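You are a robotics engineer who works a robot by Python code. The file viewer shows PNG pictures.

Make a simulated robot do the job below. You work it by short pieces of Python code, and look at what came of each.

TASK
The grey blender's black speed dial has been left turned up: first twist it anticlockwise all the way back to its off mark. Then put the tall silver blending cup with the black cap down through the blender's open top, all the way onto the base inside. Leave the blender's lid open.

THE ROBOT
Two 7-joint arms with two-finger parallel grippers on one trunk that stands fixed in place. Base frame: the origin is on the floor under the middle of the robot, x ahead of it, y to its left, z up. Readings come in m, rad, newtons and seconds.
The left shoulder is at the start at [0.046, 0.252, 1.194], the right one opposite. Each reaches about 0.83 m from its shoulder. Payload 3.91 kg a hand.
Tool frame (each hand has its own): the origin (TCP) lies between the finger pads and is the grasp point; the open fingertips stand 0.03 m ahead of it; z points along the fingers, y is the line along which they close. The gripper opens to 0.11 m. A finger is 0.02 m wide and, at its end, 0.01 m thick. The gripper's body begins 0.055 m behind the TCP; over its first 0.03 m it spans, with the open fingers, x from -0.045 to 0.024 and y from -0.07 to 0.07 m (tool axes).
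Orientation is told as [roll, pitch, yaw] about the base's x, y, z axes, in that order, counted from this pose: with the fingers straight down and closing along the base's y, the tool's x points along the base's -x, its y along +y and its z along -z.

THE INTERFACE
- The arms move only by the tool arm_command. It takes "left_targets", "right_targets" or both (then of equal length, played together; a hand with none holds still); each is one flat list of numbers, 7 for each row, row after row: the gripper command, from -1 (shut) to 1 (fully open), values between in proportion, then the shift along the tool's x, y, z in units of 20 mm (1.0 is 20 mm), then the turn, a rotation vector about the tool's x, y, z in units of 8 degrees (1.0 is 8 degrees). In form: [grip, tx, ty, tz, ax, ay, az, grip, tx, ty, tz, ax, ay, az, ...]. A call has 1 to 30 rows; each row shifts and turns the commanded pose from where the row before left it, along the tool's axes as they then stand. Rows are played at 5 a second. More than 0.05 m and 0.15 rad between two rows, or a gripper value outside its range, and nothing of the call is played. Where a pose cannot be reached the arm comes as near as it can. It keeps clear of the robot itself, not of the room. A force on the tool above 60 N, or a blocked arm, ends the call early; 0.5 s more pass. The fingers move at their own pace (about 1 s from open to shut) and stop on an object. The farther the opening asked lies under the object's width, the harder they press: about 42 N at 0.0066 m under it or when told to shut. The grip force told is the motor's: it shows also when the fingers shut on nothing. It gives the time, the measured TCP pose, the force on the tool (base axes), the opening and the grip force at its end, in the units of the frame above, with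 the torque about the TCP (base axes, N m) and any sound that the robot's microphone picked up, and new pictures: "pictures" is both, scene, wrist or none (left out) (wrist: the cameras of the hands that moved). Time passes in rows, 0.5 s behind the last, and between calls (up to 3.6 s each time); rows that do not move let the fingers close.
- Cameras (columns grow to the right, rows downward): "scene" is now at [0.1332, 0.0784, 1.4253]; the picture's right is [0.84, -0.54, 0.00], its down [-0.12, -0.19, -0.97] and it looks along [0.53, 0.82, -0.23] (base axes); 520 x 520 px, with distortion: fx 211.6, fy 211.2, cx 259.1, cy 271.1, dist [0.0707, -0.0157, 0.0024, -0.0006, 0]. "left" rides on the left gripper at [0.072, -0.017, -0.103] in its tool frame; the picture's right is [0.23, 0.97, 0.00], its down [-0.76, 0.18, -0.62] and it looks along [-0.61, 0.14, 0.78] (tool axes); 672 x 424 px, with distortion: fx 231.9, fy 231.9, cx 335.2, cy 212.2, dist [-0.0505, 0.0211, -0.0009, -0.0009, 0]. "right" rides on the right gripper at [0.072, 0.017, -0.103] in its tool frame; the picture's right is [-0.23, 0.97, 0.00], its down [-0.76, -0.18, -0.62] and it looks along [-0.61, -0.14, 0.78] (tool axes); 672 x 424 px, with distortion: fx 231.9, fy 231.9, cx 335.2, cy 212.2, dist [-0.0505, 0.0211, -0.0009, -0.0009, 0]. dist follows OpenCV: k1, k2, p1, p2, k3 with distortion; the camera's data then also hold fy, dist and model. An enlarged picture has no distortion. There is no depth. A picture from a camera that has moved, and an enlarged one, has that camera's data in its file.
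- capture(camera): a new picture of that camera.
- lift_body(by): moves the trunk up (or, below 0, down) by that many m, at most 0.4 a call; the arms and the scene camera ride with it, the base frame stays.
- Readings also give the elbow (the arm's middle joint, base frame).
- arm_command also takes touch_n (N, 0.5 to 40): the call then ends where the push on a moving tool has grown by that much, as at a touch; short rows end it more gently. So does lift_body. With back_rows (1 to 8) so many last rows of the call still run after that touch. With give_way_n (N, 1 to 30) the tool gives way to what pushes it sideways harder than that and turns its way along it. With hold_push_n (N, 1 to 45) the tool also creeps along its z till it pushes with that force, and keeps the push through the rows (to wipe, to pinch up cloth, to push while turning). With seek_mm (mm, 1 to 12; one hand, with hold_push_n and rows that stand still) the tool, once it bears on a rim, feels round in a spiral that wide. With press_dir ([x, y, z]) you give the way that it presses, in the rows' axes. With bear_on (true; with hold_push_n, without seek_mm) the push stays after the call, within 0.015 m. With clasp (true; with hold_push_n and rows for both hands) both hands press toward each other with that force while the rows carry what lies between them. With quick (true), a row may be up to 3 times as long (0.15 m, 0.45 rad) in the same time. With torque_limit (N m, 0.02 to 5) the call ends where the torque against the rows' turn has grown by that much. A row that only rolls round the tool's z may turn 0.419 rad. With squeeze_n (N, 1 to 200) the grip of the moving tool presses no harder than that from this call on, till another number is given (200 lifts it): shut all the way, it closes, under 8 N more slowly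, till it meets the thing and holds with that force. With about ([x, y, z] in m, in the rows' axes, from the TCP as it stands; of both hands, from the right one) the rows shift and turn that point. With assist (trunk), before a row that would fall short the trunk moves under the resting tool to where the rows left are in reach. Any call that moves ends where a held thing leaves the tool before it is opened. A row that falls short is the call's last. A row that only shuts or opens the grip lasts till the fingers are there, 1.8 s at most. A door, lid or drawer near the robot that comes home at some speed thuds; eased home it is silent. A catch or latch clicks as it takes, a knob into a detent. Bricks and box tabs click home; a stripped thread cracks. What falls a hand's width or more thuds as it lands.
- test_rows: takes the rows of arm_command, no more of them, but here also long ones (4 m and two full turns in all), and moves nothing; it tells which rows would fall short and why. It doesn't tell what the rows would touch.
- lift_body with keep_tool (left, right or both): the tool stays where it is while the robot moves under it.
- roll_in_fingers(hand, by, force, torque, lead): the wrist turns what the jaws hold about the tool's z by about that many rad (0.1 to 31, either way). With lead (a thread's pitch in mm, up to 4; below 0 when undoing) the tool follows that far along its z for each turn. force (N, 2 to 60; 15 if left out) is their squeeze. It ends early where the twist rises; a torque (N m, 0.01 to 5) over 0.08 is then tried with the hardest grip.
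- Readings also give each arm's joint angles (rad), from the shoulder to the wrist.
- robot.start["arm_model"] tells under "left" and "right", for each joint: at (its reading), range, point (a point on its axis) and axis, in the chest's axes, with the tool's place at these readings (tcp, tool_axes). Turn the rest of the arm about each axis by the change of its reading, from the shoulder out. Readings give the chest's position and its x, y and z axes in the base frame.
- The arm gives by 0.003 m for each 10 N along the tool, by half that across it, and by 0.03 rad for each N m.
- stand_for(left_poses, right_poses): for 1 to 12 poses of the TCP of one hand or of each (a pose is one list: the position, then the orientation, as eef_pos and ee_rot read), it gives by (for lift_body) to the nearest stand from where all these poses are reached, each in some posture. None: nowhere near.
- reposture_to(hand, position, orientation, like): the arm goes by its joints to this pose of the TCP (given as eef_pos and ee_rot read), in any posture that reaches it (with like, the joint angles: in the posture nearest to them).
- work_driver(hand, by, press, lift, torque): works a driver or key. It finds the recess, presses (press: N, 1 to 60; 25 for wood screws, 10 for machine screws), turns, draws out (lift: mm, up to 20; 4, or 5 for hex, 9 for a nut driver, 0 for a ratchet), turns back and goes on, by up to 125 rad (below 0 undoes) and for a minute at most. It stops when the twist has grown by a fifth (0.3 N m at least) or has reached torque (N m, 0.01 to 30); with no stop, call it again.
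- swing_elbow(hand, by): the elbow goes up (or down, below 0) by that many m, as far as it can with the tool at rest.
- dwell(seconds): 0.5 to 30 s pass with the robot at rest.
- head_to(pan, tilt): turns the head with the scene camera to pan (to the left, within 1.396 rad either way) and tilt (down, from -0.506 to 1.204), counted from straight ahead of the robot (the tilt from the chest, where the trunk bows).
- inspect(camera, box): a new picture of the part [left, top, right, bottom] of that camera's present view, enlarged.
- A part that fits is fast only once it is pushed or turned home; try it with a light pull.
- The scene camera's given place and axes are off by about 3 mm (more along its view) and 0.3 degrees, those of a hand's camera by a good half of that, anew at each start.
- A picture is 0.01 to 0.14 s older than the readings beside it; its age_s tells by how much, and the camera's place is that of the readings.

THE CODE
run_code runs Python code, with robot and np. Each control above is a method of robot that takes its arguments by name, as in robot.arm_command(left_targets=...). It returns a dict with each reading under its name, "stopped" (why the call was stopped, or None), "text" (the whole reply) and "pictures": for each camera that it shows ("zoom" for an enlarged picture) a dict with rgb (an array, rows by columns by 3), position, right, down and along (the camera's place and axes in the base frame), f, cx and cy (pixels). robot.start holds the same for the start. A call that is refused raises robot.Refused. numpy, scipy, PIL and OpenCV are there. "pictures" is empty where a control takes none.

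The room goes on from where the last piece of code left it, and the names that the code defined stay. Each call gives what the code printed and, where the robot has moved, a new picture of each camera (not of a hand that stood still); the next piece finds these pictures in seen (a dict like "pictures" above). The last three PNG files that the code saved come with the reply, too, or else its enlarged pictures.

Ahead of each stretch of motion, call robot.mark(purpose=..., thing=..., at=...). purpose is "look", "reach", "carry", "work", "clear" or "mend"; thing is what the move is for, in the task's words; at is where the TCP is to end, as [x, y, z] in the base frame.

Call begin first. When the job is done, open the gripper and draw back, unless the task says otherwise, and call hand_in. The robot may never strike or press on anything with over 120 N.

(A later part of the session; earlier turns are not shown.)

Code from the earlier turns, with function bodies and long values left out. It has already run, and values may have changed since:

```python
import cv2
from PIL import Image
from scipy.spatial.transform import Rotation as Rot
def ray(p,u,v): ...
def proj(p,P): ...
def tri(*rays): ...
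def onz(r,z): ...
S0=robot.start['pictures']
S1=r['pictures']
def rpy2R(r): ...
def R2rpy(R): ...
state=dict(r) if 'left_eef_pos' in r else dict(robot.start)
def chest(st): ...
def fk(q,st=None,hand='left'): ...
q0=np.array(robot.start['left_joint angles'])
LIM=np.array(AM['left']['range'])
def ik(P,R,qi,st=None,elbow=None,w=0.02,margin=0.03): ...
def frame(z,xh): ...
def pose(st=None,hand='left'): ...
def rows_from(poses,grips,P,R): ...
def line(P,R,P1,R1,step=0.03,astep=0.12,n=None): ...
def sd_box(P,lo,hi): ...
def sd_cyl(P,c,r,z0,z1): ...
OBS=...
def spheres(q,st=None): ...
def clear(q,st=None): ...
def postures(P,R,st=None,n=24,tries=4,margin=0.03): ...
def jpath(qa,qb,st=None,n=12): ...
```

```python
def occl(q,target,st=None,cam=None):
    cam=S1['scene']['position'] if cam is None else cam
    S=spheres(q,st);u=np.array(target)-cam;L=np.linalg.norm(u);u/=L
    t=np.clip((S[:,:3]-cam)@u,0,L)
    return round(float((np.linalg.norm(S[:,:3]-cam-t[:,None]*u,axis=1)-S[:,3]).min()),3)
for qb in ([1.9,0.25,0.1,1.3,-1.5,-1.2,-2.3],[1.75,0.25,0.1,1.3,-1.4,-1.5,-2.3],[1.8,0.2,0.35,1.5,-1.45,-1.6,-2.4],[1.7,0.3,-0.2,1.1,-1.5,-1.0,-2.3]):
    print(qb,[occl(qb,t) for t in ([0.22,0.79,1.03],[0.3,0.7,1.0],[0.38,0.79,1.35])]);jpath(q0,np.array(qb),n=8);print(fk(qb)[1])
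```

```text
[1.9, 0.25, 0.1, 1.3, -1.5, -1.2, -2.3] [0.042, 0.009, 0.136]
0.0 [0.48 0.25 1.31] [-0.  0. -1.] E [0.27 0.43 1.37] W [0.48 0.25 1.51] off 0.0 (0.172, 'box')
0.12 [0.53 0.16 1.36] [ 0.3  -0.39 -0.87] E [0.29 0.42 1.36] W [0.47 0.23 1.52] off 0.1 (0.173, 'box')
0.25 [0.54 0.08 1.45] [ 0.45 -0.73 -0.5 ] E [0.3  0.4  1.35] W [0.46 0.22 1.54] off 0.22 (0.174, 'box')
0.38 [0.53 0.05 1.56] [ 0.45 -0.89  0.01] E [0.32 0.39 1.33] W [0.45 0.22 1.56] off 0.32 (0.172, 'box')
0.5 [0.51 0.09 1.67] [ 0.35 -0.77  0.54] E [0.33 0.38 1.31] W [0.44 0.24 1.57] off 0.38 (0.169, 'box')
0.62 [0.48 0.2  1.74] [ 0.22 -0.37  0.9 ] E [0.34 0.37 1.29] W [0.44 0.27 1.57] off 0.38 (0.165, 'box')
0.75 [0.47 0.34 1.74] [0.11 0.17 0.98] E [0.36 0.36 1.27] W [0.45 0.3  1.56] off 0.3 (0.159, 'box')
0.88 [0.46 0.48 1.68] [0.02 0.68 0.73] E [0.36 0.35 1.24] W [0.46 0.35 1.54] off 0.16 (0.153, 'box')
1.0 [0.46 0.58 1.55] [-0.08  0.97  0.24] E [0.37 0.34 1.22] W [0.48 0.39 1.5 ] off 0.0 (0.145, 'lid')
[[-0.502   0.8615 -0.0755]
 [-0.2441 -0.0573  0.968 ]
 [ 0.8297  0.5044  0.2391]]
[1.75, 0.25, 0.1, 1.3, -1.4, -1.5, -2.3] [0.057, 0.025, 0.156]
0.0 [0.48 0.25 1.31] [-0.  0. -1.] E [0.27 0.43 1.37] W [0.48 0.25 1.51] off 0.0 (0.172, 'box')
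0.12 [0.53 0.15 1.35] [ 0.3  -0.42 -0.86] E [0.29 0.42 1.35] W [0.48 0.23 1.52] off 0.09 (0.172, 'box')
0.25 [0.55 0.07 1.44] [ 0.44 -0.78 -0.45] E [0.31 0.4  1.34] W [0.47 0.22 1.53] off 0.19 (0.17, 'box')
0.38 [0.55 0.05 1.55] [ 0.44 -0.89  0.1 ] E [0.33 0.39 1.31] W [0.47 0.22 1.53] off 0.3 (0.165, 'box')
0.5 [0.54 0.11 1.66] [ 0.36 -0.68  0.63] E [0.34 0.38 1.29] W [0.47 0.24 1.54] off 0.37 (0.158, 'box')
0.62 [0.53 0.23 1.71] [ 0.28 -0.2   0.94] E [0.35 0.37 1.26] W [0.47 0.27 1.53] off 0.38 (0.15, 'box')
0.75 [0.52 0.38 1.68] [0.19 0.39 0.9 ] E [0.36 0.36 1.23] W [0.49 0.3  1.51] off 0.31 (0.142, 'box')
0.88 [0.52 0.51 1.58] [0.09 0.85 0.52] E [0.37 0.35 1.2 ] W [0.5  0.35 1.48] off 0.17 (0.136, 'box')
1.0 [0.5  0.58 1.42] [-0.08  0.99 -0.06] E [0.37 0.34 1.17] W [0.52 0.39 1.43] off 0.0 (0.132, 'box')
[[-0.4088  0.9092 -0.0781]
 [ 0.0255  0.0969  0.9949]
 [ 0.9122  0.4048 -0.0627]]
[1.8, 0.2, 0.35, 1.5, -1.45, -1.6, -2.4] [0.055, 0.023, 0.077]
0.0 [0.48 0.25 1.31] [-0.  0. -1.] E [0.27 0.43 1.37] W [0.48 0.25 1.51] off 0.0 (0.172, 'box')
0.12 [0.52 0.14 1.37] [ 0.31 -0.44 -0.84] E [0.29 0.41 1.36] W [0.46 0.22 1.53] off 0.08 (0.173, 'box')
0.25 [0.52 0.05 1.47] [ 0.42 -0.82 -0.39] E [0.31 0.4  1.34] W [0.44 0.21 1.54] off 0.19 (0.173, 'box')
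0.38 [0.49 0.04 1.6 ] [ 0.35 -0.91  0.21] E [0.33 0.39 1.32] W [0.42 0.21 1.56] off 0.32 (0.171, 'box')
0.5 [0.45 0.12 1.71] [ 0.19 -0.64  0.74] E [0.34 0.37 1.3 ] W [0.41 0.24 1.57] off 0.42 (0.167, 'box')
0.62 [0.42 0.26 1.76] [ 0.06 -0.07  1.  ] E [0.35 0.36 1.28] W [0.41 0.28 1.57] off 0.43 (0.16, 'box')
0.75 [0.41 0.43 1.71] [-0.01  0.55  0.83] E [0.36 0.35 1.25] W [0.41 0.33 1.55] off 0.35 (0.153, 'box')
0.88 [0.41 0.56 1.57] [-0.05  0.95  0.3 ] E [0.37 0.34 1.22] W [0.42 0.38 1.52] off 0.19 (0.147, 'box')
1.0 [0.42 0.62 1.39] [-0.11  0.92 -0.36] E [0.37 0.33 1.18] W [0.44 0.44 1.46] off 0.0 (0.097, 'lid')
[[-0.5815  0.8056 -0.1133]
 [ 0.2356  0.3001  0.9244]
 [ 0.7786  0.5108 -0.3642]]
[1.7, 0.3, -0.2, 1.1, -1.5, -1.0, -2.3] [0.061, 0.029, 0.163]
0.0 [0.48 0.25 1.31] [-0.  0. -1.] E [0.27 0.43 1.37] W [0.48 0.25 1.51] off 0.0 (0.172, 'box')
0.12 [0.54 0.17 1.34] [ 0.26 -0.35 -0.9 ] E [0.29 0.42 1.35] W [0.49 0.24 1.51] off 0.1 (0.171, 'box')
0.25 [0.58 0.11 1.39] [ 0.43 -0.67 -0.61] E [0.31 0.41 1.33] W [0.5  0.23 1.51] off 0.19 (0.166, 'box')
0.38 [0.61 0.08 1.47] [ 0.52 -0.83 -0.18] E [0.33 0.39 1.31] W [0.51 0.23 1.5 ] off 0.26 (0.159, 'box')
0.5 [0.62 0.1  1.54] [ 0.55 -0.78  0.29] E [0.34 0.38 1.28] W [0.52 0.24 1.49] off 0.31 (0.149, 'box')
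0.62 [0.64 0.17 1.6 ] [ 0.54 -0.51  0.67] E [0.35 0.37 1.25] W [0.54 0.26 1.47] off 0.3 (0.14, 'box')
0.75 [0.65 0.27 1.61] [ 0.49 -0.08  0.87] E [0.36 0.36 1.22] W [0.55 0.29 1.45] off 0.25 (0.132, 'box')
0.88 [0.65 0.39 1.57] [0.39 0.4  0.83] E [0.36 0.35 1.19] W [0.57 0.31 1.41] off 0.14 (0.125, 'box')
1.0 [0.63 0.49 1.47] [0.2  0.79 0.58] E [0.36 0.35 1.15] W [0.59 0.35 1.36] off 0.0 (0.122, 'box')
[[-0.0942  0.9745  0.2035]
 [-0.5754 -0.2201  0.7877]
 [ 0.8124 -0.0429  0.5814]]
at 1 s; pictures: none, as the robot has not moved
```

```python
from scipy.optimize import minimize
SELF=np.array([[0.06,0,1.43,0.15],[0.46,-0.14,1.40,0.09],[0.46,-0.14,1.51,0.07],[0.46,-0.10,1.31,0.04],[0.03,0,1.15,0.2]])
def leg(qa,qb,st=None,n=8):
    Ps=[];pen=0;Rs=[]
    for t in np.linspace(0,1,n+1):
        q=qa+(qb-qa)*t;p,R,_,_=fk(q,st);Ps.append(p);Rs.append(R)
        S=np.vstack([spheres(q,st),list(p)+[0.07]])
        c=min((f(S[:,:3])-S[:,3]).min() for f in OBS.values());pen+=max(0,0.06-c)**2
        d=(np.linalg.norm(S[4:,None,:3]-SELF[None,:,:3],axis=2)-S[4:,3:4]-SELF[None,:,3]).min();pen+=max(0,0.05-d)**2
    Ps=np.array(Ps);u=Ps[-1]-Ps[0];L=np.linalg.norm(u);u/=L
    tt=np.clip((Ps-Ps[0])@u,0,L);off=np.linalg.norm(Ps-Ps[0]-tt[:,None]*u,axis=1).max()
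    pen+=max(0,off-0.16)**2+max(0,min(Ps[0,2],Ps[-1,2])-0.03-Ps[:,2].min())**2
    return np.linalg.norm(np.diff(Ps,axis=0),axis=1).sum()+0.03*np.linalg.norm(qb-qa),pen
res={}
for nm,qf,qi in [('neg',np.array([2.1,0.2,0.8,1.8,-1.6,-1.6,-2.3]),[1.75,0.3,-0.5,0.8,-1.5,-0.6,-2.3]),('pos',np.array([2.1,0.2,0.8,1.8,1.54,1.6,-0.3]),[1.75,0.3,-0.5,0.8,0.3,0.8,-1.3])]:
    def cost(q):
        a,pa=leg(q0,q);b,pb=leg(q,qf)
        o=min(occl(q,t) for t in ([0.22,0.79,1.03],[0.3,0.72,1.02],[0.38,0.79,1.35]))
        return a+b+300*(pa+pb+max(0,0.02-o)**2)
    s=minimize(cost,qi,method='L-BFGS-B',bounds=LIM,options=dict(maxiter=40))
    res[nm]=s.x;print(nm,s.fun,s.x.round(2));jpath(q0,s.x,n=6);jpath(s.x,qf,n=6)
```

```text
neg 3.327708259273464 [ 2.28  0.18 -1.47  0.03 -2.24 -1.54 -2.3 ]
0.0 [0.48 0.25 1.31] [-0.  0. -1.] E [0.27 0.43 1.37] W [0.48 0.25 1.51] off 0.0 (0.172, 'box')
0.17 [0.62 0.21 1.36] [ 0.53 -0.28 -0.8 ] E [0.29 0.41 1.36] W [0.52 0.27 1.51] off 0.11 (0.178, 'box')
0.33 [0.73 0.22 1.45] [ 0.89 -0.33 -0.31] E [0.31 0.38 1.36] W [0.56 0.28 1.51] off 0.17 (0.183, 'box')
0.5 [0.76 0.25 1.55] [ 0.93 -0.25  0.27] E [0.32 0.36 1.35] W [0.59 0.3  1.5 ] off 0.15 (0.189, 'box')
0.67 [0.74 0.28 1.62] [ 0.66 -0.22  0.72] E [0.34 0.33 1.34] W [0.61 0.32 1.48] off 0.1 (0.194, 'box')
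0.83 [0.67 0.28 1.62] [ 0.23 -0.32  0.92] E [0.35 0.31 1.33] W [0.63 0.34 1.45] off 0.05 (0.197, 'box')
1.0 [0.6  0.26 1.57] [-0.19 -0.53  0.83] E [0.36 0.28 1.31] W [0.64 0.36 1.41] off 0.0 (0.201, 'box')
0.0 [0.6  0.26 1.57] [-0.19 -0.53  0.83] E [0.36 0.28 1.31] W [0.64 0.36 1.41] off 0.0 (0.201, 'box')
0.17 [0.55 0.26 1.61] [-0.44 -0.09  0.89] E [0.36 0.29 1.31] W [0.64 0.28 1.44] off 0.06 (0.2, 'box')
0.33 [0.49 0.32 1.64] [-0.56  0.39  0.73] E [0.36 0.29 1.31] W [0.59 0.24 1.5 ] off 0.13 (0.198, 'box')
0.5 [0.41 0.42 1.64] [-0.54  0.75  0.38] E [0.36 0.31 1.31] W [0.51 0.27 1.57] off 0.17 (0.196, 'box')
0.67 [0.34 0.53 1.59] [-0.41  0.91 -0.06] E [0.36 0.32 1.3 ] W [0.42 0.36 1.6 ] off 0.17 (0.186, 'lid')
0.83 [0.28 0.62 1.48] [-0.22  0.86 -0.47] E [0.36 0.33 1.29] W [0.33 0.46 1.56] off 0.11 (0.119, 'lid')
1.0 [0.24 0.67 1.32] [-0.02  0.65 -0.76] E [0.36 0.34 1.27] W [0.24 0.55 1.47] off 0.0 (0.037, 'blender')
pos 3.3211326317766527 [ 1.98  0.91 -0.26  1.19  0.17  1.09 -1.3 ]
0.0 [0.48 0.25 1.31] [-0.  0. -1.] E [0.27 0.43 1.37] W [0.48 0.25 1.51] off 0.0 (0.172, 'box')
0.17 [0.47 0.21 1.35] [-0.02 -0.42 -0.91] E [0.28 0.44 1.35] W [0.48 0.29 1.52] off 0.06 (0.16, 'box')
0.33 [0.45 0.19 1.41] [-0.08 -0.76 -0.65] E [0.28 0.46 1.32] W [0.46 0.33 1.54] off 0.11 (0.144, 'box')
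0.5 [0.42 0.21 1.49] [-0.17 -0.95 -0.27] E [0.28 0.47 1.3 ] W [0.45 0.39 1.54] off 0.14 (0.126, 'box')
0.67 [0.39 0.27 1.56] [-0.25 -0.96  0.13] E [0.27 0.48 1.28] W [0.43 0.45 1.54] off 0.13 (0.105, 'box')
0.83 [0.35 0.36 1.62] [-0.33 -0.81  0.49] E [0.27 0.5  1.26] W [0.41 0.52 1.53] off 0.08 (0.085, 'box')
1.0 [0.3  0.48 1.65] [-0.4  -0.54  0.74] E [0.25 0.51 1.24] W [0.38 0.58 1.51] off 0.0 (0.066, 'box')
0.0 [0.3  0.48 1.65] [-0.4  -0.54  0.74] E [0.25 0.51 1.24] W [0.38 0.58 1.51] off 0.0 (0.066, 'box')
0.17 [0.21 0.5  1.64] [-0.77 -0.29  0.57] E [0.28 0.49 1.24] W [0.35 0.55 1.54] off 0.09 (0.077, 'box')
0.33 [0.14 0.54 1.6 ] [-0.96  0.02  0.29] E [0.3  0.46 1.25] W [0.32 0.54 1.55] off 0.16 (0.091, 'box')
0.5 [0.11 0.6  1.54] [-0.94  0.33 -0.05] E [0.32 0.44 1.26] W [0.29 0.53 1.55] off 0.17 (0.107, 'box')
0.67 [0.12 0.64 1.46] [-0.74  0.57 -0.37] E [0.34 0.41 1.26] W [0.26 0.54 1.53] off 0.14 (0.12, 'blender')
0.83 [0.17 0.67 1.39] [-0.41  0.67 -0.62] E [0.35 0.37 1.27] W [0.25 0.54 1.5 ] off 0.08 (0.07, 'blender')
1.0 [0.24 0.67 1.32] [-0.02  0.65 -0.76] E [0.36 0.34 1.27] W [0.24 0.55 1.47] off 0.0 (0.038, 'blender')
at 1 s; pictures: none, as the robot has not moved
```

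```python
for P1,yaw in [([0.38,0.53,1.35],0.7),([0.36,0.55,1.35],0.8),([0.40,0.50,1.35],0.7)]:
    P1=np.array(P1);R1=rpy2R([0,-0.2,yaw]);print(P1,R1[:,2])
    for ang,q,E in postures(P1,R1,n=24,tries=5):
        if np.abs(q-q0).max()<1.3: print(ang,q.round(2),E.round(2),clear(q),[occl(q,t) for t in ([0.22,0.79,1.03],[0.3,0.72,1.02],[0.38,0.79,1.35])])
```

```text
[0.38 0.53 1.35] [ 0.152   0.128  -0.9801]
[0.36 0.55 1.35] [ 0.1384  0.1425 -0.9801]
[0.4  0.5  1.35] [ 0.152   0.128  -0.9801]
at 1 s; pictures: none, as the robot has not moved
```

```python
for P1,yaw in [([0.38,0.53,1.35],0.7),([0.40,0.50,1.34],0.6),([0.42,0.46,1.33],0.5)]:
    P1=np.array(P1);R1=rpy2R([0,-0.2,yaw]);print(P1,R1[:,2])
    for E in ([0.05,0.45,1.45],[0.08,0.5,1.4],[0.12,0.55,1.35]):
        q,e=ik(P1,R1,q0,elbow=np.array(E),margin=0.01)
        print(round(e,4),q.round(2),fk(q)[2][3].round(2),clear(q),[occl(q,t) for t in ([0.22,0.79,1.03],[0.3,0.72,1.02],[0.38,0.79,1.35])])
print([occl(q0,t) for t in ([0.22,0.79,1.03],[0.3,0.72,1.02],[0.38,0.79,1.35])])
```

```text
[0.38 0.53 1.35] [ 0.152   0.128  -0.9801]
0.0531 [ 2.96  1.18 -1.94  1.44 -1.44  2.   -2.25] [0.13 0.55 1.32] (0.101, 'blender') [0.012, 0.048, -0.007]
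0.0531 [ 2.96  1.18 -1.94  1.44 -1.44  2.   -2.25] [0.13 0.55 1.32] (0.101, 'blender') [0.012, 0.048, -0.007]
0.0531 [ 2.96  1.18 -1.94  1.44 -1.44  2.   -2.25] [0.13 0.55 1.32] (0.101, 'blender') [0.012, 0.048, -0.007]
[0.4  0.5  1.34] [ 0.164   0.1122 -0.9801]
0.0292 [ 2.96  1.14 -1.95  1.48 -1.37  2.   -2.26] [0.14 0.54 1.33] (0.123, 'box') [0.01, 0.045, -0.014]
0.0292 [ 2.96  1.14 -1.95  1.48 -1.37  2.   -2.26] [0.14 0.54 1.33] (0.123, 'box') [0.01, 0.045, -0.014]
0.0292 [ 2.96  1.14 -1.95  1.48 -1.37  2.   -2.26] [0.14 0.54 1.33] (0.123, 'box') [0.01, 0.045, -0.014]
[0.42 0.46 1.33] [ 0.1743  0.0952 -0.9801]
0.0023 [ 2.96  1.08 -1.96  1.52 -1.3   2.   -2.25] [0.15 0.53 1.34] (0.132, 'box') [0.005, 0.04, -0.017]
0.0023 [ 2.96  1.08 -1.96  1.52 -1.3   2.   -2.25] [0.15 0.53 1.34] (0.132, 'box') [0.005, 0.04, -0.017]
0.0023 [ 2.96  1.09 -1.96  1.52 -1.3   2.   -2.25] [0.15 0.53 1.34] (0.132, 'box') [0.005, 0.04, -0.017]
[-0.035, -0.018, -0.019]
at 1 s; pictures: none, as the robot has not moved
```

```python
def leg(qa,qb,st=None,n=8,offmax=0.175):
    Ps=[];pen=0
    for t in np.linspace(0,1,n+1):
        q=qa+(qb-qa)*t;p,R,_,_=fk(q,st);Ps.append(p)
        S=np.vstack([spheres(q,st),list(p)+[0.07]])
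        c=min((f(S[:,:3])-S[:,3]).min() for f in OBS.values());pen+=max(0,0.05-c)**2
        d=(np.linalg.norm(S[4:,None,:3]-SELF[None,:,:3],axis=2)-S[4:,3:4]-SELF[None,:,3]).min();pen+=max(0,0.05-d)**2
    Ps=np.array(Ps);u=Ps[-1]-Ps[0];L=np.linalg.norm(u);u/=L
    tt=np.clip((Ps-Ps[0])@u,0,L);off=np.linalg.norm(Ps-Ps[0]-tt[:,None]*u,axis=1).max()
    pen+=max(0,off-offmax)**2+max(0,min(Ps[0,2],Ps[-1,2])-0.03-Ps[:,2].min())**2
    return np.linalg.norm(np.diff(Ps,axis=0),axis=1).sum()+0.03*np.linalg.norm(qb-qa),pen
qf,e=ik(np.array([0.15,0.70,1.33]),frame([0.3,0.45,-0.84],[0,0,1]),np.array([2.4,0.4,1.1,1.5,-1.6,-1.7,1.2]));print(qf,e,fk(qf)[2][3])
def cost(q6):
    q=np.r_[q6,-0.8]
    a,pa=leg(q0,q);b,pb=leg(q,qf)
    o=min(occl(q,t) for t in ([0.22,0.79,1.03],[0.3,0.72,1.02],[0.38,0.79,1.35]))
    return a+b+500*(pa+pb+max(0,0.02-o)**2)
sols=[]
for qi in ([1.98,0.7,-0.2,1.2,-1.3,0.3],[1.9,0.5,-0.5,0.5,-1.5,0.0],[1.9,0.5,-0.8,0.7,-2.2,0.0],[1.9,0.4,0.3,0.8,-0.8,-0.8],[1.9,0.4,-0.3,0.8,-2.6,0.6]):
    s=minimize(cost,qi,method='L-BFGS-B',bounds=LIM[:6],options=dict(maxiter=40));sols.append(s)
    p,R,pts,_=fk(np.r_[s.x,-0.8]);print(round(s.fun,2),s.x.round(2),p.round(2),R[:,2].round(2),pts[3].round(2))
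```

```text
[ 2.5231  0.3825  0.872   1.6945 -1.6332 -1.7369  1.8845] 1.1829317521701785e-05 [0.2837 0.3983 1.3796]
1.61 [ 1.86  1.34  0.22  1.2  -0.77  0.4 ] [0.14 0.74 1.68] [0.14 0.06 0.99] [0.12 0.58 1.22]
4.68 [ 2.19  0.83 -0.26  1.09 -1.36 -0.08] [0.39 0.62 1.75] [0.19 0.24 0.95] [0.26 0.49 1.28]
3.85 [ 1.86  0.94 -0.11  1.46 -1.32 -0.26] [0.34 0.59 1.69] [0.05 0.22 0.97] [0.25 0.52 1.21]
3.84 [ 1.78  0.7  -0.06  1.5  -0.95 -0.02] [0.44 0.49 1.67] [0.23 0.03 0.97] [0.3  0.47 1.19]
4.15 [ 1.94  0.88  0.14  1.2  -1.77  0.17] [0.36 0.7  1.68] [0.27 0.28 0.92] [0.25 0.51 1.23]
at 1 s; pictures: none, as the robot has not moved
```

```python
o,d=ray(S0['scene'],202,369);print('box top',o+d*(0.49-o[1])/d[1])
TG=([0.18,0.79,1.03],[0.3,0.72,1.02],[0.38,0.79,1.35],[0.47,0.69,1.35],[0.4,0.72,1.1])
def cost(x):
    qa=np.r_[x[:6],-1.2];qb=np.r_[x[6:],0.3]
    a,pa=leg(q0,qa,n=6);b,pb=leg(qa,qb,n=6);c,pc=leg(qb,qf,n=6)
    o=min(occl(qb,t) for t in TG)
    return a+b+c+500*(pa+pb+pc+max(0,0.01-o)**2)
sols=[]
for qi in ([2.1,0.6,-1.2,0.8,-1.5,0.6,1.8,0.2,0.2,1.2,-1.4,-1.3],[2.2,0.6,-0.8,1.2,-1.3,0.5,1.8,0.2,0.2,1.4,-1.4,-1.3],[2.0,0.6,-1.3,0.6,-2,0.3,1.9,0.2,0.0,0.8,-1.2,-1.3]):
    s=minimize(cost,qi,method='L-BFGS-B',bounds=np.vstack([LIM[:6],LIM[:6]]),options=dict(maxiter=50));sols.append(s);print(round(s.fun,2))
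    for q in (s.x[:6],s.x[6:]):
        p,R,pts,_=fk(np.r_[q,-0.8]);print('  ',q.round(2),p.round(2),R[:,2].round(2),pts[3].round(2))
```

```text
box top [0.2508 0.49   1.1108]
1.28
   [ 1.97  1.23 -0.51  1.64 -0.77  1.  ] [0.4  0.36 1.54] [ 0.5  -0.85  0.17] [0.17 0.56 1.23]
   [ 1.72  0.25  0.26  1.78 -1.9  -1.14] [0.27 0.56 1.5 ] [-0.56  0.79  0.24] [0.37 0.34 1.16]
1.28
   [ 2.01  1.21 -0.55  1.62 -0.89  1.06] [0.42 0.36 1.52] [ 0.56 -0.82  0.08] [0.17 0.56 1.23]
   [ 1.68  0.28  0.18  1.76 -1.93 -1.17] [0.28 0.54 1.51] [-0.57  0.76  0.31] [0.36 0.35 1.15]
1.38
   [ 1.99  1.5  -0.98  2.19 -1.45  0.03] [0.41 0.29 1.47] [ 0.62 -0.63  0.47] [0.09 0.58 1.21]
   [ 1.86  0.54 -0.44  1.51 -2.06 -1.75] [0.31 0.42 1.53] [-0.82  0.49  0.29] [0.34 0.41 1.2 ]
at 1 s; pictures: none, as the robot has not moved
```

```python
def ew(qs):
    pts=np.array([fk(q)[2][[3,5]] for q in qs]);return np.linalg.norm(np.diff(pts,axis=0),axis=2).sum()
def cost(x):
    qa=np.r_[x[:6],-1.2];qb=np.r_[x[6:],0.3]
    a,pa=leg(q0,qa,n=6);b,pb=leg(qa,qb,n=6);c,pc=leg(qb,qf,n=6)
    o=min(occl(qb,t) for t in TG)
    return a+b+c+1.0*ew([q0,qa,qb,qf])+500*(pa+pb+pc+max(0,0.015-o)**2)
sols=[]
for qi in ([2.1,0.6,-1.2,0.8,-1.5,0.6,1.8,0.2,0.2,1.2,-1.4,-1.3],[2.2,0.6,-0.8,1.2,-1.3,0.5,1.8,0.2,0.2,1.4,-1.4,-1.3],[2.0,0.6,-1.3,0.6,-2,0.3,1.9,0.2,0.0,0.8,-1.2,-1.3]):
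    s=minimize(cost,qi,method='L-BFGS-B',bounds=np.vstack([LIM[:6],LIM[:6]]),options=dict(maxiter=50));sols.append(s);print(round(s.fun,2))
    for q in (s.x[:6],s.x[6:]):
        p,R,pts,_=fk(np.r_[q,-0.8]);print('  ',q.round(2),p.round(2),R[:,2].round(2),pts[3].round(2))
```

```text
2.7
   [ 2.29  0.38 -0.72  0.9  -1.05  0.3 ] [0.6  0.2  1.71] [ 0.5  -0.52  0.69] [0.33 0.36 1.33]
   [ 2.07  0.3  -0.16  1.3  -1.59 -0.93] [0.4  0.47 1.7 ] [-0.17  0.71  0.68] [0.36 0.35 1.27]
2.52
   [ 2.21  0.56 -0.79  1.29 -1.29  0.51] [0.56 0.16 1.63] [ 0.5  -0.75  0.44] [0.32 0.41 1.3 ]
   [ 1.99  0.36 -0.02  1.5  -1.55 -1.21] [0.33 0.55 1.62] [-0.31  0.89  0.35] [0.36 0.37 1.25]
2.98
   [ 2.3   0.47 -0.95  0.74 -1.87  0.08] [0.7  0.33 1.65] [ 0.75 -0.17  0.64] [0.33 0.38 1.33]
   [ 2.18  0.34 -0.49  1.01 -1.36 -1.29] [0.48 0.46 1.67] [-0.1   0.83  0.55] [0.35 0.35 1.3 ]
at 1 s; pictures: none, as the robot has not moved
```

```python
def upd(r,show=True):
    global state
    state=dict(r)
    if show:
        print({k:r.get(k) for k in ('stopped','time_s','left_eef_pos','left_ee_rot','left_wrist_force','left_wrist_torque','left_finger_gap','left_gripper_force','left_joint angles','left_elbow','chest position')})
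        known=set(robot.start.keys())
        ex={k:v for k,v in r.items() if k not in known and k!='text'}
        if ex: print(ex)
    return r
def goq(q):
    p,R,_,_=fk(q)
    return upd(robot.reposture_to(hand='left',position=[float(x) for x in p],orientation=[float(x) for x in R2rpy(R)],like=[float(x) for x in q]))
qa=np.array([2.21,0.56,-0.79,1.29,-1.29,0.51,-1.3]);qb=np.array([1.95,0.3,0.0,1.5,-1.55,-1.21,-0.2])
jpath(q0,qa,n=5);jpath(qa,qb,n=5)
robot.mark(purpose='reach',thing="blender's speed dial",at=[float(x) for x in fk(qb)[0]])
try:
    goq(qa);goq(qb)
except robot.Refused as e: print('refused',e)
```

```text
0.0 [0.48 0.25 1.31] [-0.  0. -1.] E [0.27 0.43 1.37] W [0.48 0.25 1.51] off 0.0 (0.172, 'box')
0.2 [0.52 0.19 1.34] [ 0.24 -0.3  -0.92] E [0.28 0.42 1.36] W [0.48 0.25 1.52] off 0.06 (0.17, 'box')
0.4 [0.55 0.14 1.4 ] [ 0.41 -0.59 -0.7 ] E [0.29 0.42 1.34] W [0.47 0.25 1.53] off 0.1 (0.166, 'box')
0.6 [0.56 0.11 1.47] [ 0.5  -0.78 -0.36] E [0.3  0.42 1.33] W [0.47 0.26 1.54] off 0.1 (0.161, 'box')
0.8 [0.56 0.11 1.55] [ 0.53 -0.85  0.04] E [0.31 0.41 1.31] W [0.46 0.28 1.55] off 0.07 (0.155, 'box')
1.0 [0.56 0.16 1.63] [ 0.5  -0.75  0.44] E [0.32 0.41 1.3 ] W [0.46 0.3  1.55] off 0.0 (0.145, 'box')
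0.0 [0.56 0.16 1.63] [ 0.5  -0.75  0.44] E [0.32 0.41 1.3 ] W [0.46 0.3  1.55] off 0.0 (0.145, 'box')
0.2 [0.51 0.2  1.7 ] [ 0.34 -0.52  0.79] E [0.33 0.4  1.29] W [0.45 0.3  1.56] off 0.08 (0.145, 'box')
0.4 [0.46 0.28 1.74] [ 0.15 -0.16  0.98] E [0.34 0.39 1.28] W [0.43 0.31 1.56] off 0.13 (0.145, 'box')
0.6 [0.42 0.37 1.74] [-0.03  0.27  0.96] E [0.35 0.38 1.26] W [0.42 0.32 1.56] off 0.13 (0.145, 'box')
0.8 [0.38 0.47 1.69] [-0.16  0.65  0.74] E [0.36 0.36 1.25] W [0.41 0.34 1.55] off 0.08 (0.145, 'box')
1.0 [0.36 0.54 1.6 ] [-0.24  0.91  0.34] E [0.36 0.35 1.23] W [0.41 0.37 1.54] off 0.0 (0.146, 'box')
{'stopped': None, 'time_s': 4.4, 'left_eef_pos': [0.5553, 0.1576, 1.632], 'left_ee_rot': [-2.067, 0.389, 0.387], 'left_wrist_force': [-0.4, -0.2, 0.1], 'left_wrist_torque': [-0.02, 0.0, 0.03], 'left_finger_gap': 0.1096, 'left_gripper_force': 0.0, 'left_joint angles': [2.41, 0.67, -1.182, 1.29, -0.789, 0.328, -1.56], 'left_elbow': [0.2869, 0.4364, 1.3351], 'chest position': [0.0278, 0.0009, 1.2016]}
{'stopped': None, 'time_s': 8.2, 'left_eef_pos': [0.3595, 0.5382, 1.6031], 'left_ee_rot': [2.545, -1.138, -0.668], 'left_wrist_force': [-0.4, -0.4, -0.3], 'left_wrist_torque': [0.0, 0.02, -0.01], 'left_finger_gap': 0.1096, 'left_gripper_force': 0.1, 'left_joint angles': [2.026, -0.075, 0.445, 1.503, -2.028, -0.803, -0.096], 'left_elbow': [0.3758, 0.2409, 1.2561], 'chest position': [0.0268, 0.0003, 1.2026]}
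at 8 s; pictures: scene, left
```

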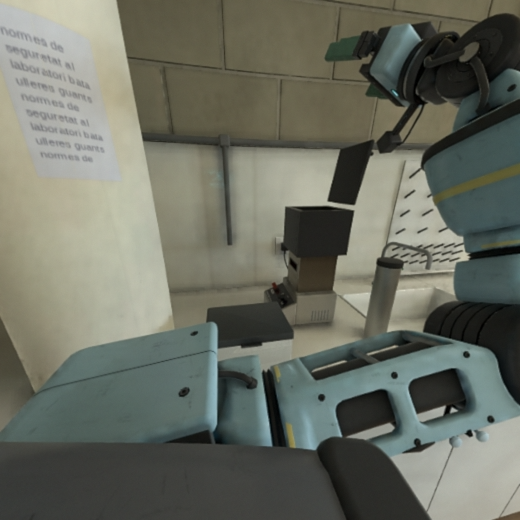

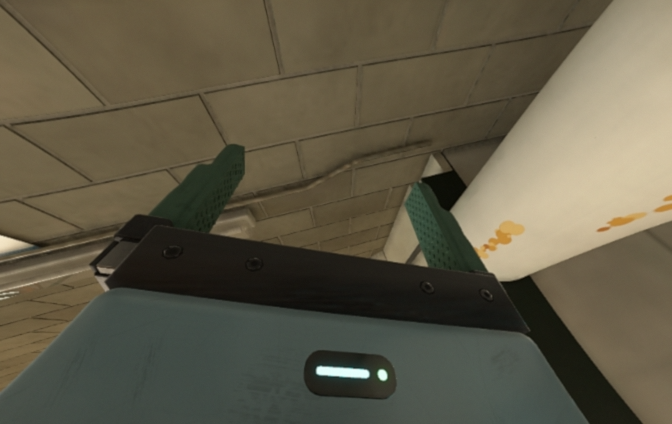

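```python
S2=dict(seen)
Z1=robot.inspect(camera='scene',box=[245,255,335,345])['pictures']['zoom']
Z2=robot.inspect(camera='scene',box=[270,180,370,280])['pictures']['zoom']
Z3=robot.inspect(camera='scene',box=[190,130,420,360])['pictures']['zoom']
```

```text
at 8 s; pictures: 017_zoom.png, 018_zoom.png, 019_zoom.png
```

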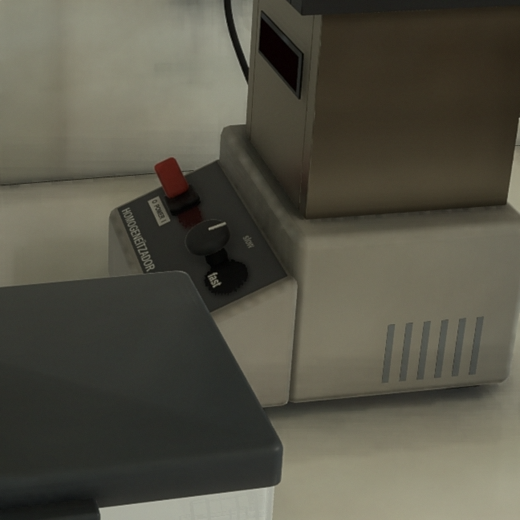

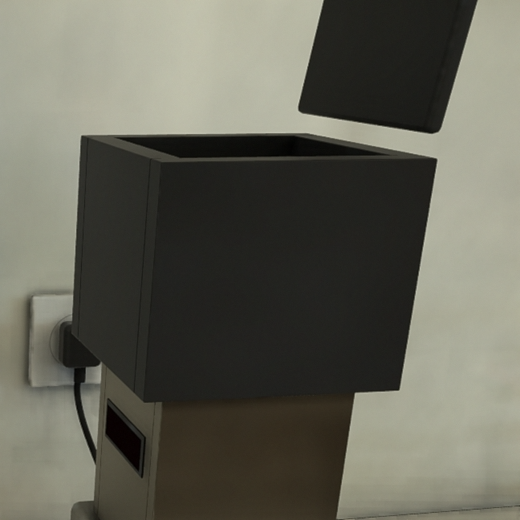

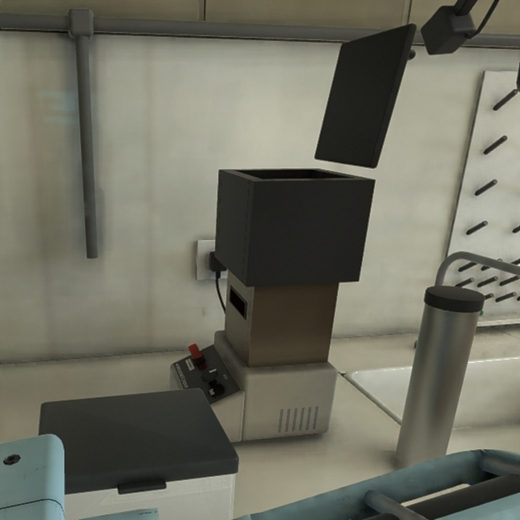

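```python
def onplane(r,P,n):
    o,d=r;n=np.array(n,float);return o+d*((np.array(P)-o)@n)/(d@n)
ZC=0.978
a=onz(ray(Z1,290,403),ZC+0.006);b=onz(ray(Z1,505,381),ZC+0.006);print(a,b)
for y0 in (0.69,):
  for n,uv in dict(ptop=(297,279),pmid=(210,313),bodytop=(303,221),back=(519,207)).items(): print(n,onplane(ray(Z1,*uv),[0,y0,0],[0,1,0]))
for y0 in (0.68,0.69):
  for n,uv in dict(tl=(161,163),tr=(437,158),bl=(143,402),br=(400,389)).items(): print(n,onplane(ray(Z2,*uv),[0,y0,0],[0,1,0]))
for n,uv in dict(far=(81,136),farb=(72,333)).items(): print(n,onplane(ray(Z2,*uv),[0.315,0,0],[1,0,0]))
for n,uv in dict(fl=(40,403),fr=(200,388),nr=(238,457)).items(): print(n,onz(ray(Z3,*uv),1.111))
Z4=robot.inspect(camera='scene',box=[260,275,300,315])['pictures']['zoom']
```

```text
[0.3371 0.6926 0.984 ] [0.4767 0.6909 0.984 ]
ptop [0.3352 0.69   1.07  ]
pmid [0.2837 0.69   1.0531]
bodytop [0.3364 0.69   1.107 ]
back [0.4697 0.69   1.1044]
tl [0.3248 0.68   1.3668]
tr [0.489  0.68   1.3672]
bl [0.3233 0.68   1.2325]
br [0.487 0.68  1.232]
tl [0.3287 0.69   1.366 ]
tr [0.4957 0.69   1.3664]
bl [0.3271 0.69   1.2294]
br [0.4936 0.69   1.2289]
far [0.315  0.796  1.3745]
farb [0.315  0.7983 1.247 ]
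fl [0.0497 0.6367 1.111 ]
fr [0.2531 0.6384 1.111 ]
nr [0.2532 0.4888 1.111 ]
at 8 s; pictures: 020_zoom.png
```

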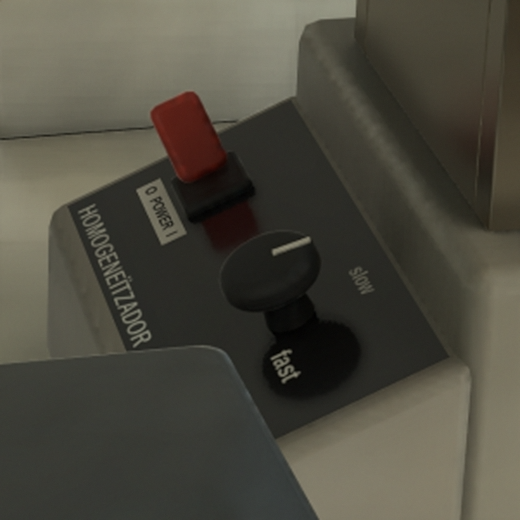

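```python
A=onplane(ray(Z4,452,360),[0,0.695,0],[0,1,0]);B=onplane(ray(Z4,278,440),[0,0.695,0],[0,1,0]);print(A,B)
s=(A-B)/np.linalg.norm(A-B);nrm=np.array([-s[2],0,s[0]]);print(nrm,np.degrees(np.arcsin(s[2])))
for n,uv in dict(stem=(293,318),slow=(361,281),fast=(286,367),sw=(215,192),swn=(222,212),fartop=(294,97),farbot=(66,208)).items(): print(n,onplane(ray(Z4,*uv),A,nrm))
st=onplane(ray(Z4,293,318),A,nrm)
print('dial top',tri((st,nrm),ray(Z4,269,268)),'refl',tri((st,nrm),ray(Z4,312,360)))
dt=tri((st,nrm),ray(Z4,269,268))[0]
for uv in [(220,280),(318,255),(312,241)]: print(onplane(ray(Z4,*uv),dt,nrm)-dt)
sw=onplane(ray(Z4,215,192),A,nrm);print('sw top',tri((sw,nrm),ray(Z4,175,105)),onplane(ray(Z4,175,105),sw,s))
```

```text
[0.3322 0.695  1.0688] [0.286  0.695  1.0499]
[-0.3778  0.      0.9259] 22.19484343012221
stem [0.3046 0.7455 1.0575]
slow [0.3247 0.7482 1.0657]
fast [0.2966 0.7246 1.0543]
sw [0.3045 0.8287 1.0574]
swn [0.3032 0.8157 1.0569]
fartop [0.3391 0.8634 1.0716]
farbot [0.2647 0.8591 1.0412]
dial top (array([0.2975, 0.7455, 1.0737]), [0.0004187867302107693, 0.00041878673021075654]) refl (array([0.3104, 0.7455, 1.0438]), [0.0002083822888818749, 0.00020838228888191056])
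[-0.0128  0.0051 -0.0052]
[ 0.012  -0.0045  0.0049]
[0.0127 0.0036 0.0052]
sw top (array([0.2917, 0.8287, 1.0875]), [0.0004997302761023999, 0.0004997302761024266]) [0.2947 0.8421 1.0813]
at 8 s; pictures: none, as the robot has not moved
```

```python
Zh=robot.inspect(camera='scene',box=[315,0,485,170])['pictures']['zoom']
def draw(p,polys,name,scale=1):
    im=cv2.resize(np.ascontiguousarray(p['rgb']).astype(np.uint8),None,fx=scale,fy=scale,interpolation=cv2.INTER_CUBIC)
    for P,c in polys:
        uv=((proj(p,P)+0.5)*scale-0.5)
        if len(uv)==1: cv2.circle(im,tuple(np.round(uv[0]).astype(int)),3,c,1,cv2.LINE_AA)
        else: cv2.polylines(im,[np.round(uv*16).astype(np.int32)],False,c,1,cv2.LINE_AA,4)
    Image.fromarray(im).save(name);return im
P,R=pose()
def rect(z): return np.array([[-0.045,-0.07,z],[0.024,-0.07,z],[0.024,0.07,z],[-0.045,0.07,z],[-0.045,-0.07,z]])
draw(Zh,[(P+rect(-0.055)@R.T,(255,0,0)),(P+rect(-0.085)@R.T,(255,255,0))],'h.png',2)
P,R=pose(robot.start)
im=draw(S0['scene'],[(P+rect(-0.055)@R.T,(255,0,0)),(P+rect(-0.085)@R.T,(255,255,0))],'h0.png',4)
Image.fromarray(im[440:1340,1280:1960]).save('h0.png')
draw(S0['left'],[(P+rect(-0.055)@R.T,(255,0,0))],'h1.png',1.5)
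for n,uv in dict(tw=(305,217),twt=(320,16),twb=(506,204)).items(): print(n,[onplane(ray(Z1,*uv),[0,y0,0],[0,1,0]) for y0 in (0.70,0.71)])
```

```text
tw [array([0.3414, 0.7   , 1.1044]), array([0.3454, 0.71  , 1.0992])]
twt [array([0.342, 0.7  , 1.225]), array([0.3461, 0.71  , 1.2219])]
twb [array([0.4671, 0.7   , 1.1019]), array([0.4732, 0.71  , 1.0967])]
at 8 s; pictures: h.png, h0.png, h1.png
```

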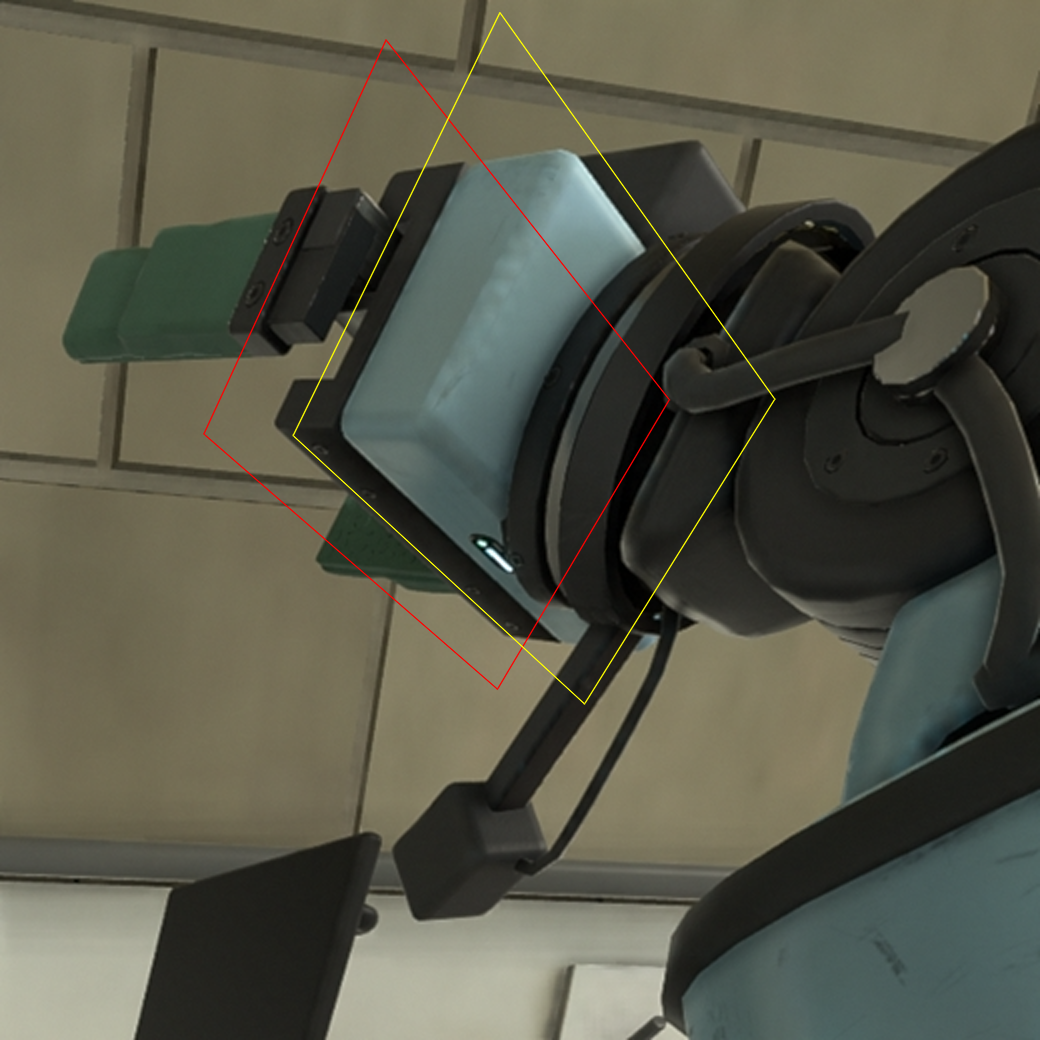

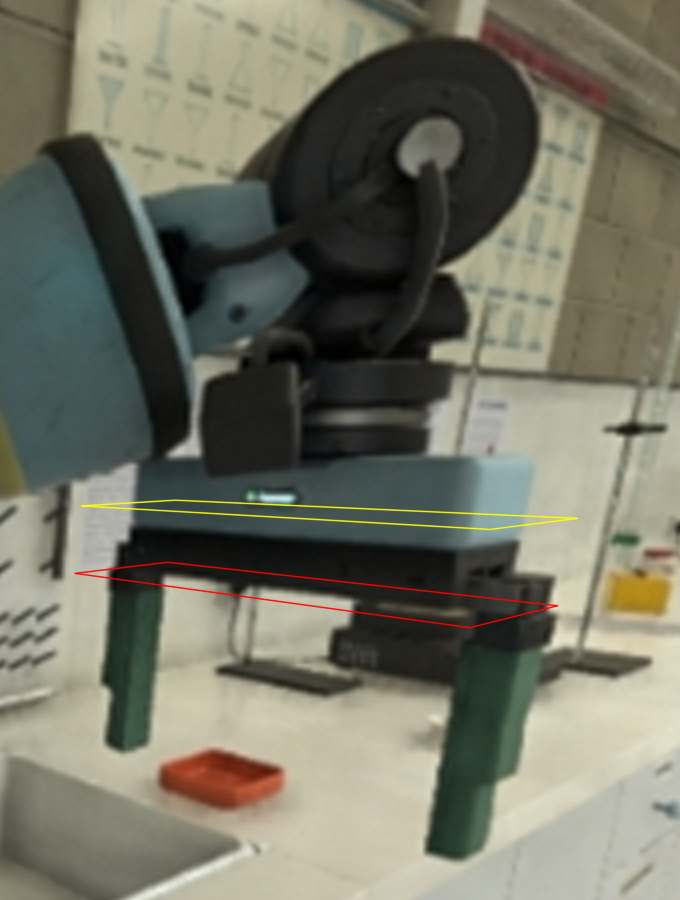

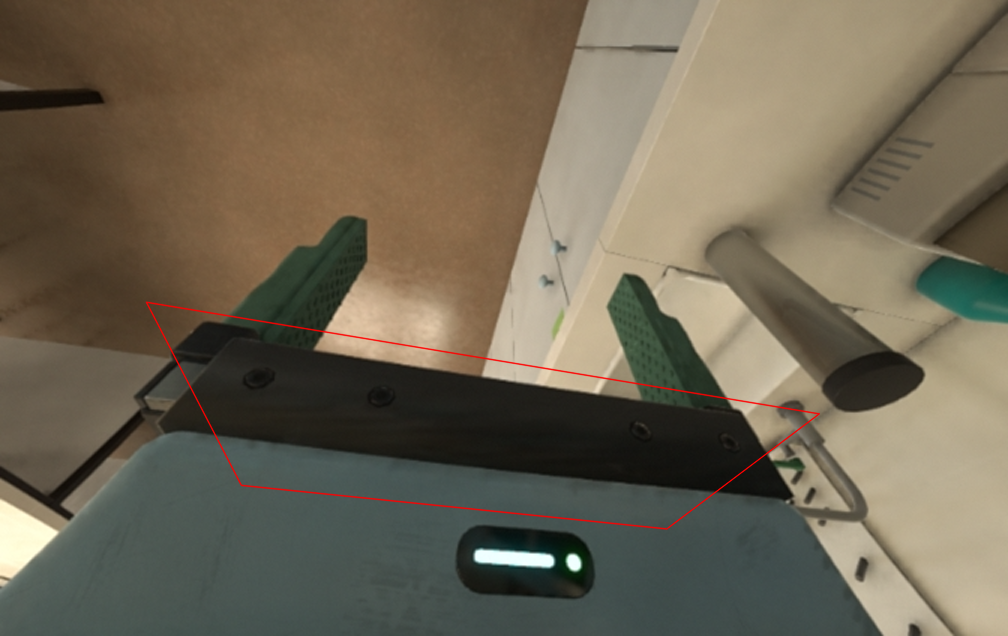

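```python
OBS.update(box=lambda P:sd_box(P,[0.045,0.485,0.9],[0.256,0.64,1.113]),blender=lambda P:sd_box(P,[0.336,0.69,0.9],[0.475,0.87,1.24]),
  top=lambda P:sd_box(P,[0.32,0.675,1.228],[0.495,0.885,1.37]),lid=lambda P:sd_box(P,[0.47,0.675,1.37],[0.55,0.885,1.56]))
D=np.array([0.2975,0.7455,1.0737]);N=nrm.copy()
def dialR(deg,N=None):
    N=globals()['N'] if N is None else N
    return Rot.from_rotvec(N*np.radians(deg)).as_matrix()@frame(-N,[-1,0,0])
qc=np.array(state['left_joint angles'])
Ppre=D+N*0.10;Rpre=dialR(-30)
for E in ([0.25,0.45,1.36],[0.3,0.45,1.29],[0.31,0.47,1.24]):
    q,e=ik(Ppre,Rpre,np.array([2.3,0.55,1.25,1.2,-1.7,-1.7,-2.3]),elbow=np.array(E));print(q.round(2),e,fk(q)[2][3],clear(q))
q,e=ik(Ppre,Rpre,np.array([2.3,0.55,1.25,1.2,-1.7,-1.7,-2.3]),elbow=np.array([0.3,0.45,1.29]));qpre=q
jpath(qc,q,n=10)
def handpts(P,R,gap=0.11):
    L=[[x,s*(gap/2+t),z] for x in(-0.012,0.012) for s in(-1,1) for t in(0,0.015) for z in(0.03,0,-0.03,-0.055)]
    L+=[[x,y,z] for x in(-0.026,0.026) for y in(-0.063,0,0.063) for z in(-0.066,-0.1)]+[[-0.047,y,z] for y in(-0.025,0.025) for z in(-0.075,-0.13)]
    L+=[[x,y,z] for x in(0.06,0.1) for y in(-0.04,0.0) for z in(-0.09,-0.135)]
    return P+np.array(L)@R.T
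def hclear(P,R,gap=0.11,skip=()):
    H=handpts(P,R,gap);c={k:float(f(H).min()) for k,f in OBS.items() if k not in skip};k=min(c,key=c.get);return round(c[k],3),k
print([hclear(*fk(qc+(q-qc)*t)[:2],0.06) for t in np.linspace(0,1,11)])
```

```text
[ 2.59  0.53  1.49  1.37 -1.82 -1.56 -2.43] 4.6680582045597836e-06 [0.2584 0.446  1.3656] (0.024, 'top')
[ 2.26  0.58  1.29  1.37 -1.46 -1.87 -2.45] 6.653695475615981e-06 [0.2904 0.4591 1.2905] (0.024, 'top')
[ 2.14  0.61  1.22  1.37 -1.33 -1.98 -2.43] 1.3118584565981535e-05 [0.2932 0.4669 1.2612] (0.024, 'top')
0.0 [0.36 0.54 1.6 ] [-0.24  0.91  0.34] E [0.37 0.24 1.26] W [0.41 0.37 1.54] off 0.0 (0.164, 'lid')
0.1 [0.34 0.6  1.56] [-0.27  0.95  0.15] E [0.37 0.26 1.26] W [0.39 0.42 1.53] off 0.03 (0.116, 'lid')
0.2 [0.33 0.65 1.51] [-0.29  0.96 -0.05] E [0.37 0.29 1.27] W [0.38 0.47 1.52] off 0.06 (0.087, 'lid')
0.3 [0.31 0.69 1.46] [-0.28  0.92 -0.26] E [0.36 0.31 1.28] W [0.36 0.51 1.51] off 0.07 (0.065, 'top')
0.4 [0.29 0.72 1.41] [-0.26  0.86 -0.45] E [0.36 0.34 1.28] W [0.34 0.56 1.49] off 0.08 (0.016, 'top')
0.5 [0.28 0.74 1.36] [-0.2   0.75 -0.62] E [0.35 0.36 1.28] W [0.32 0.6  1.48] off 0.08 (-0.025, 'top')
0.6 [0.27 0.75 1.31] [-0.13  0.63 -0.77] E [0.34 0.38 1.29] W [0.29 0.63 1.45] off 0.07 (-0.021, 'top')
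0.7 [0.26 0.76 1.26] [-0.02  0.48 -0.88] E [0.33 0.4  1.29] W [0.27 0.67 1.43] off 0.06 (0.0, 'top')
0.8 [0.26 0.76 1.22] [ 0.1   0.32 -0.94] E [0.32 0.42 1.29] W [0.24 0.7  1.4 ] off 0.04 (0.016, 'top')
0.9 [0.26 0.75 1.19] [ 0.24  0.16 -0.96] E [0.3  0.44 1.29] W [0.21 0.72 1.37] off 0.02 (0.02, 'top')
1.0 [0.26 0.75 1.17] [ 0.38  0.   -0.93] E [0.29 0.46 1.29] W [0.19 0.75 1.34] off 0.0 (0.024, 'top')
[(0.125, 'lid'), (0.097, 'lid'), (0.096, 'lid'), (0.042, 'top'), (0.0, 'top'), (-0.001, 'top'), (-0.011, 'top'), (0.004, 'top'), (0.02, 'top'), (0.028, 'top'), (0.034, 'blender')]
at 8 s; pictures: none, as the robot has not moved
```

```python
from scipy.interpolate import CubicSpline
P,R=pose()
cs=CubicSpline([0,0.45,0.8,1],[P,[0.215,0.66,1.47],D+N*0.23+[0,-0.008,0],Ppre],bc_type='natural')
n=26
path=[]
for k in range(1,n+1):
    t=k/n;tt=1-(1-t)**1.25
    path.append((cs(t),fk(qc+(qpre-qc)*tt)[1]))
def check(path,grips,P,R,q,gap=0.06,every=1,st=None,skip=()):
    rows=np.array(rows_from(path,grips,P,R)).reshape(-1,7)
    print('rows',len(rows),'max step',(np.linalg.norm(rows[:,1:4],axis=1)*0.02).max().round(3),(np.linalg.norm(rows[:,4:],axis=1)*np.radians(8)).max().round(3))
    for i,(p,r_) in enumerate(path):
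        q,e=ik(p,r_,q,st,margin=0.0)
        if i%every==0 or i==len(path)-1: print(i+1,p.round(3),r_[:,2].round(2),r_[:,0].round(2),q.round(2),round(e,3),fk(q,st)[2][3].round(2),clear(q,st),hclear(p,r_,gap,skip))
    return rows
rows=check(path,[0.1]*n,P,R,qc,every=2)
print(robot.test_rows(left_targets=rows.ravel().tolist())['text'])
```

```text
rows 26 max step 0.026 0.147
1 [0.345 0.549 1.594] [-0.26  0.93  0.25] [-0.4   0.14 -0.91] [ 2.07 -0.1   0.49  1.51 -2.05 -0.85 -0.23] 0.0 [0.37 0.23 1.27] (0.161, 'lid') (0.128, 'lid')
3 [0.315 0.569 1.576] [-0.28  0.96  0.07] [-0.53 -0.1  -0.84] [ 2.16 -0.13  0.58  1.51 -2.1  -0.94 -0.47] 0.0 [0.36 0.23 1.3 ] (0.156, 'lid') (0.137, 'lid')
5 [0.287 0.59  1.556] [-0.29  0.95 -0.12] [-0.64 -0.29 -0.72] [ 2.26 -0.13  0.67  1.5  -2.15 -1.03 -0.7 ] 0.0 [0.35 0.23 1.33] (0.158, 'lid') (0.154, 'top')
7 [0.261 0.611 1.534] [-0.28  0.91 -0.3 ] [-0.73 -0.41 -0.55] [ 2.37 -0.11  0.76  1.48 -2.19 -1.12 -0.91] 0.0 [0.34 0.24 1.36] (0.166, 'lid') (0.131, 'top')
9 [0.239 0.632 1.509] [-0.25  0.84 -0.47] [-0.81 -0.45 -0.38] [ 2.47 -0.07  0.84  1.45 -2.22 -1.2  -1.1 ] 0.0 [0.32 0.25 1.39] (0.153, 'top') (0.112, 'top')
11 [0.22  0.653 1.481] [-0.21  0.76 -0.62] [-0.88 -0.42 -0.23] [ 2.56 -0.02  0.93  1.43 -2.25 -1.27 -1.29] 0.0 [0.3  0.27 1.41] (0.135, 'top') (0.099, 'top')
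13 [0.207 0.674 1.448] [-0.14  0.65 -0.74] [-0.94 -0.33 -0.11] [ 2.64  0.04  1.02  1.4  -2.26 -1.33 -1.45] 0.0 [0.28 0.29 1.43] (0.118, 'top') (0.096, 'top')
15 [0.199 0.694 1.411] [-0.07  0.54 -0.84] [-0.98 -0.2  -0.05] [ 2.72  0.12  1.11  1.38 -2.27 -1.37 -1.61] 0.0 [0.27 0.32 1.44] (0.102, 'top') (0.102, 'top')
17 [0.197 0.713 1.37 ] [ 0.02  0.42 -0.91] [-1.   -0.05 -0.04] [ 2.78  0.2   1.21  1.36 -2.26 -1.4  -1.76] 0.0 [0.25 0.34 1.45] (0.089, 'top') (0.097, 'top')
19 [0.201 0.728 1.327] [ 0.11  0.31 -0.95] [-0.99  0.11 -0.08] [ 2.83  0.28  1.3   1.35 -2.25 -1.41 -1.9 ] 0.0 [0.23 0.37 1.45] (0.083, 'top') (0.085, 'top')
21 [0.212 0.738 1.282] [ 0.2   0.2  -0.96] [-0.96  0.25 -0.14] [ 2.86  0.36  1.4   1.35 -2.22 -1.41 -2.04] 0.0 [0.22 0.4  1.44] (0.066, 'top') (0.072, 'top')
23 [0.229 0.743 1.236] [ 0.28  0.1  -0.95] [-0.9   0.38 -0.22] [ 2.88  0.43  1.5   1.35 -2.19 -1.39 -2.17] 0.0 [0.21 0.42 1.43] (0.052, 'top') (0.058, 'top')
25 [0.249 0.745 1.19 ] [ 0.35  0.03 -0.94] [-0.83  0.47 -0.3 ] [ 2.88  0.5   1.61  1.36 -2.16 -1.35 -2.28] 0.0 [0.21 0.44 1.42] (0.034, 'top') (0.046, 'top')
26 [0.26  0.746 1.166] [ 0.38  0.   -0.93] [-0.8   0.5  -0.33] [ 2.87  0.53  1.66  1.37 -2.14 -1.32 -2.33] 0.0 [0.21 0.45 1.42] (0.024, 'top') (0.034, 'blender')
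every row is in reach
at 8 s; pictures: scene
```

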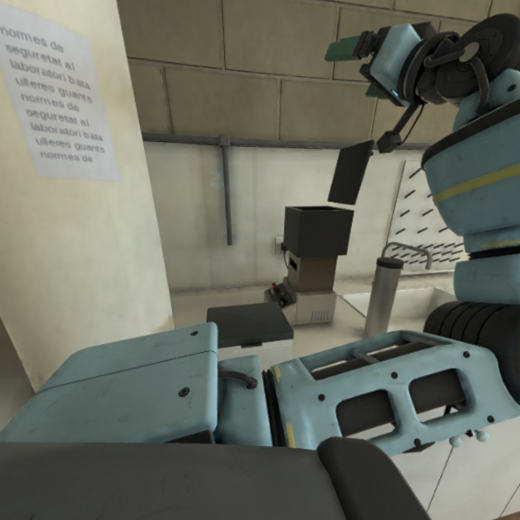

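```python
def G(gap): return gap/0.11*2-1
def play(path,grips,start=None,**kw):
    global cmd
    P,R=start or pose()
    if np.isscalar(grips): grips=[grips]*len(path)
    r=robot.arm_command(left_targets=rows_from(path,grips,P,R),**kw);cmd=path[-1]
    upd(r);p,R_=pose();print('err',p-path[-1][0],Rot.from_matrix(R_@path[-1][1].T).as_rotvec())
    return r
robot.mark(purpose='reach',thing="blender's speed dial",at=Ppre.tolist())
r=play(path[:12],list(np.linspace(1,G(0.08),12)))
```

```text
{'stopped': None, 'time_s': 11.1, 'left_eef_pos': [0.2133, 0.6627, 1.4658], 'left_ee_rot': [0.798, -0.17, 0.398], 'left_wrist_force': [0.0, -0.2, -0.6], 'left_wrist_torque': [-0.02, 0.01, -0.02], 'left_finger_gap': 0.08, 'left_gripper_force': 0.1, 'left_joint angles': [2.616, 0.01, 0.981, 1.41, -2.255, -1.306, -1.372], 'left_elbow': [0.2891, 0.2791, 1.4202], 'chest position': [0.028, 0.001, 1.2014]}
{"left joints allow a turn about the tool's z of": [1.92, -4.538]}
err [ 0.0004 -0.0005  0.0007] [-0.003  -0.0073 -0.0048]
at 11 s; pictures: scene, left
```

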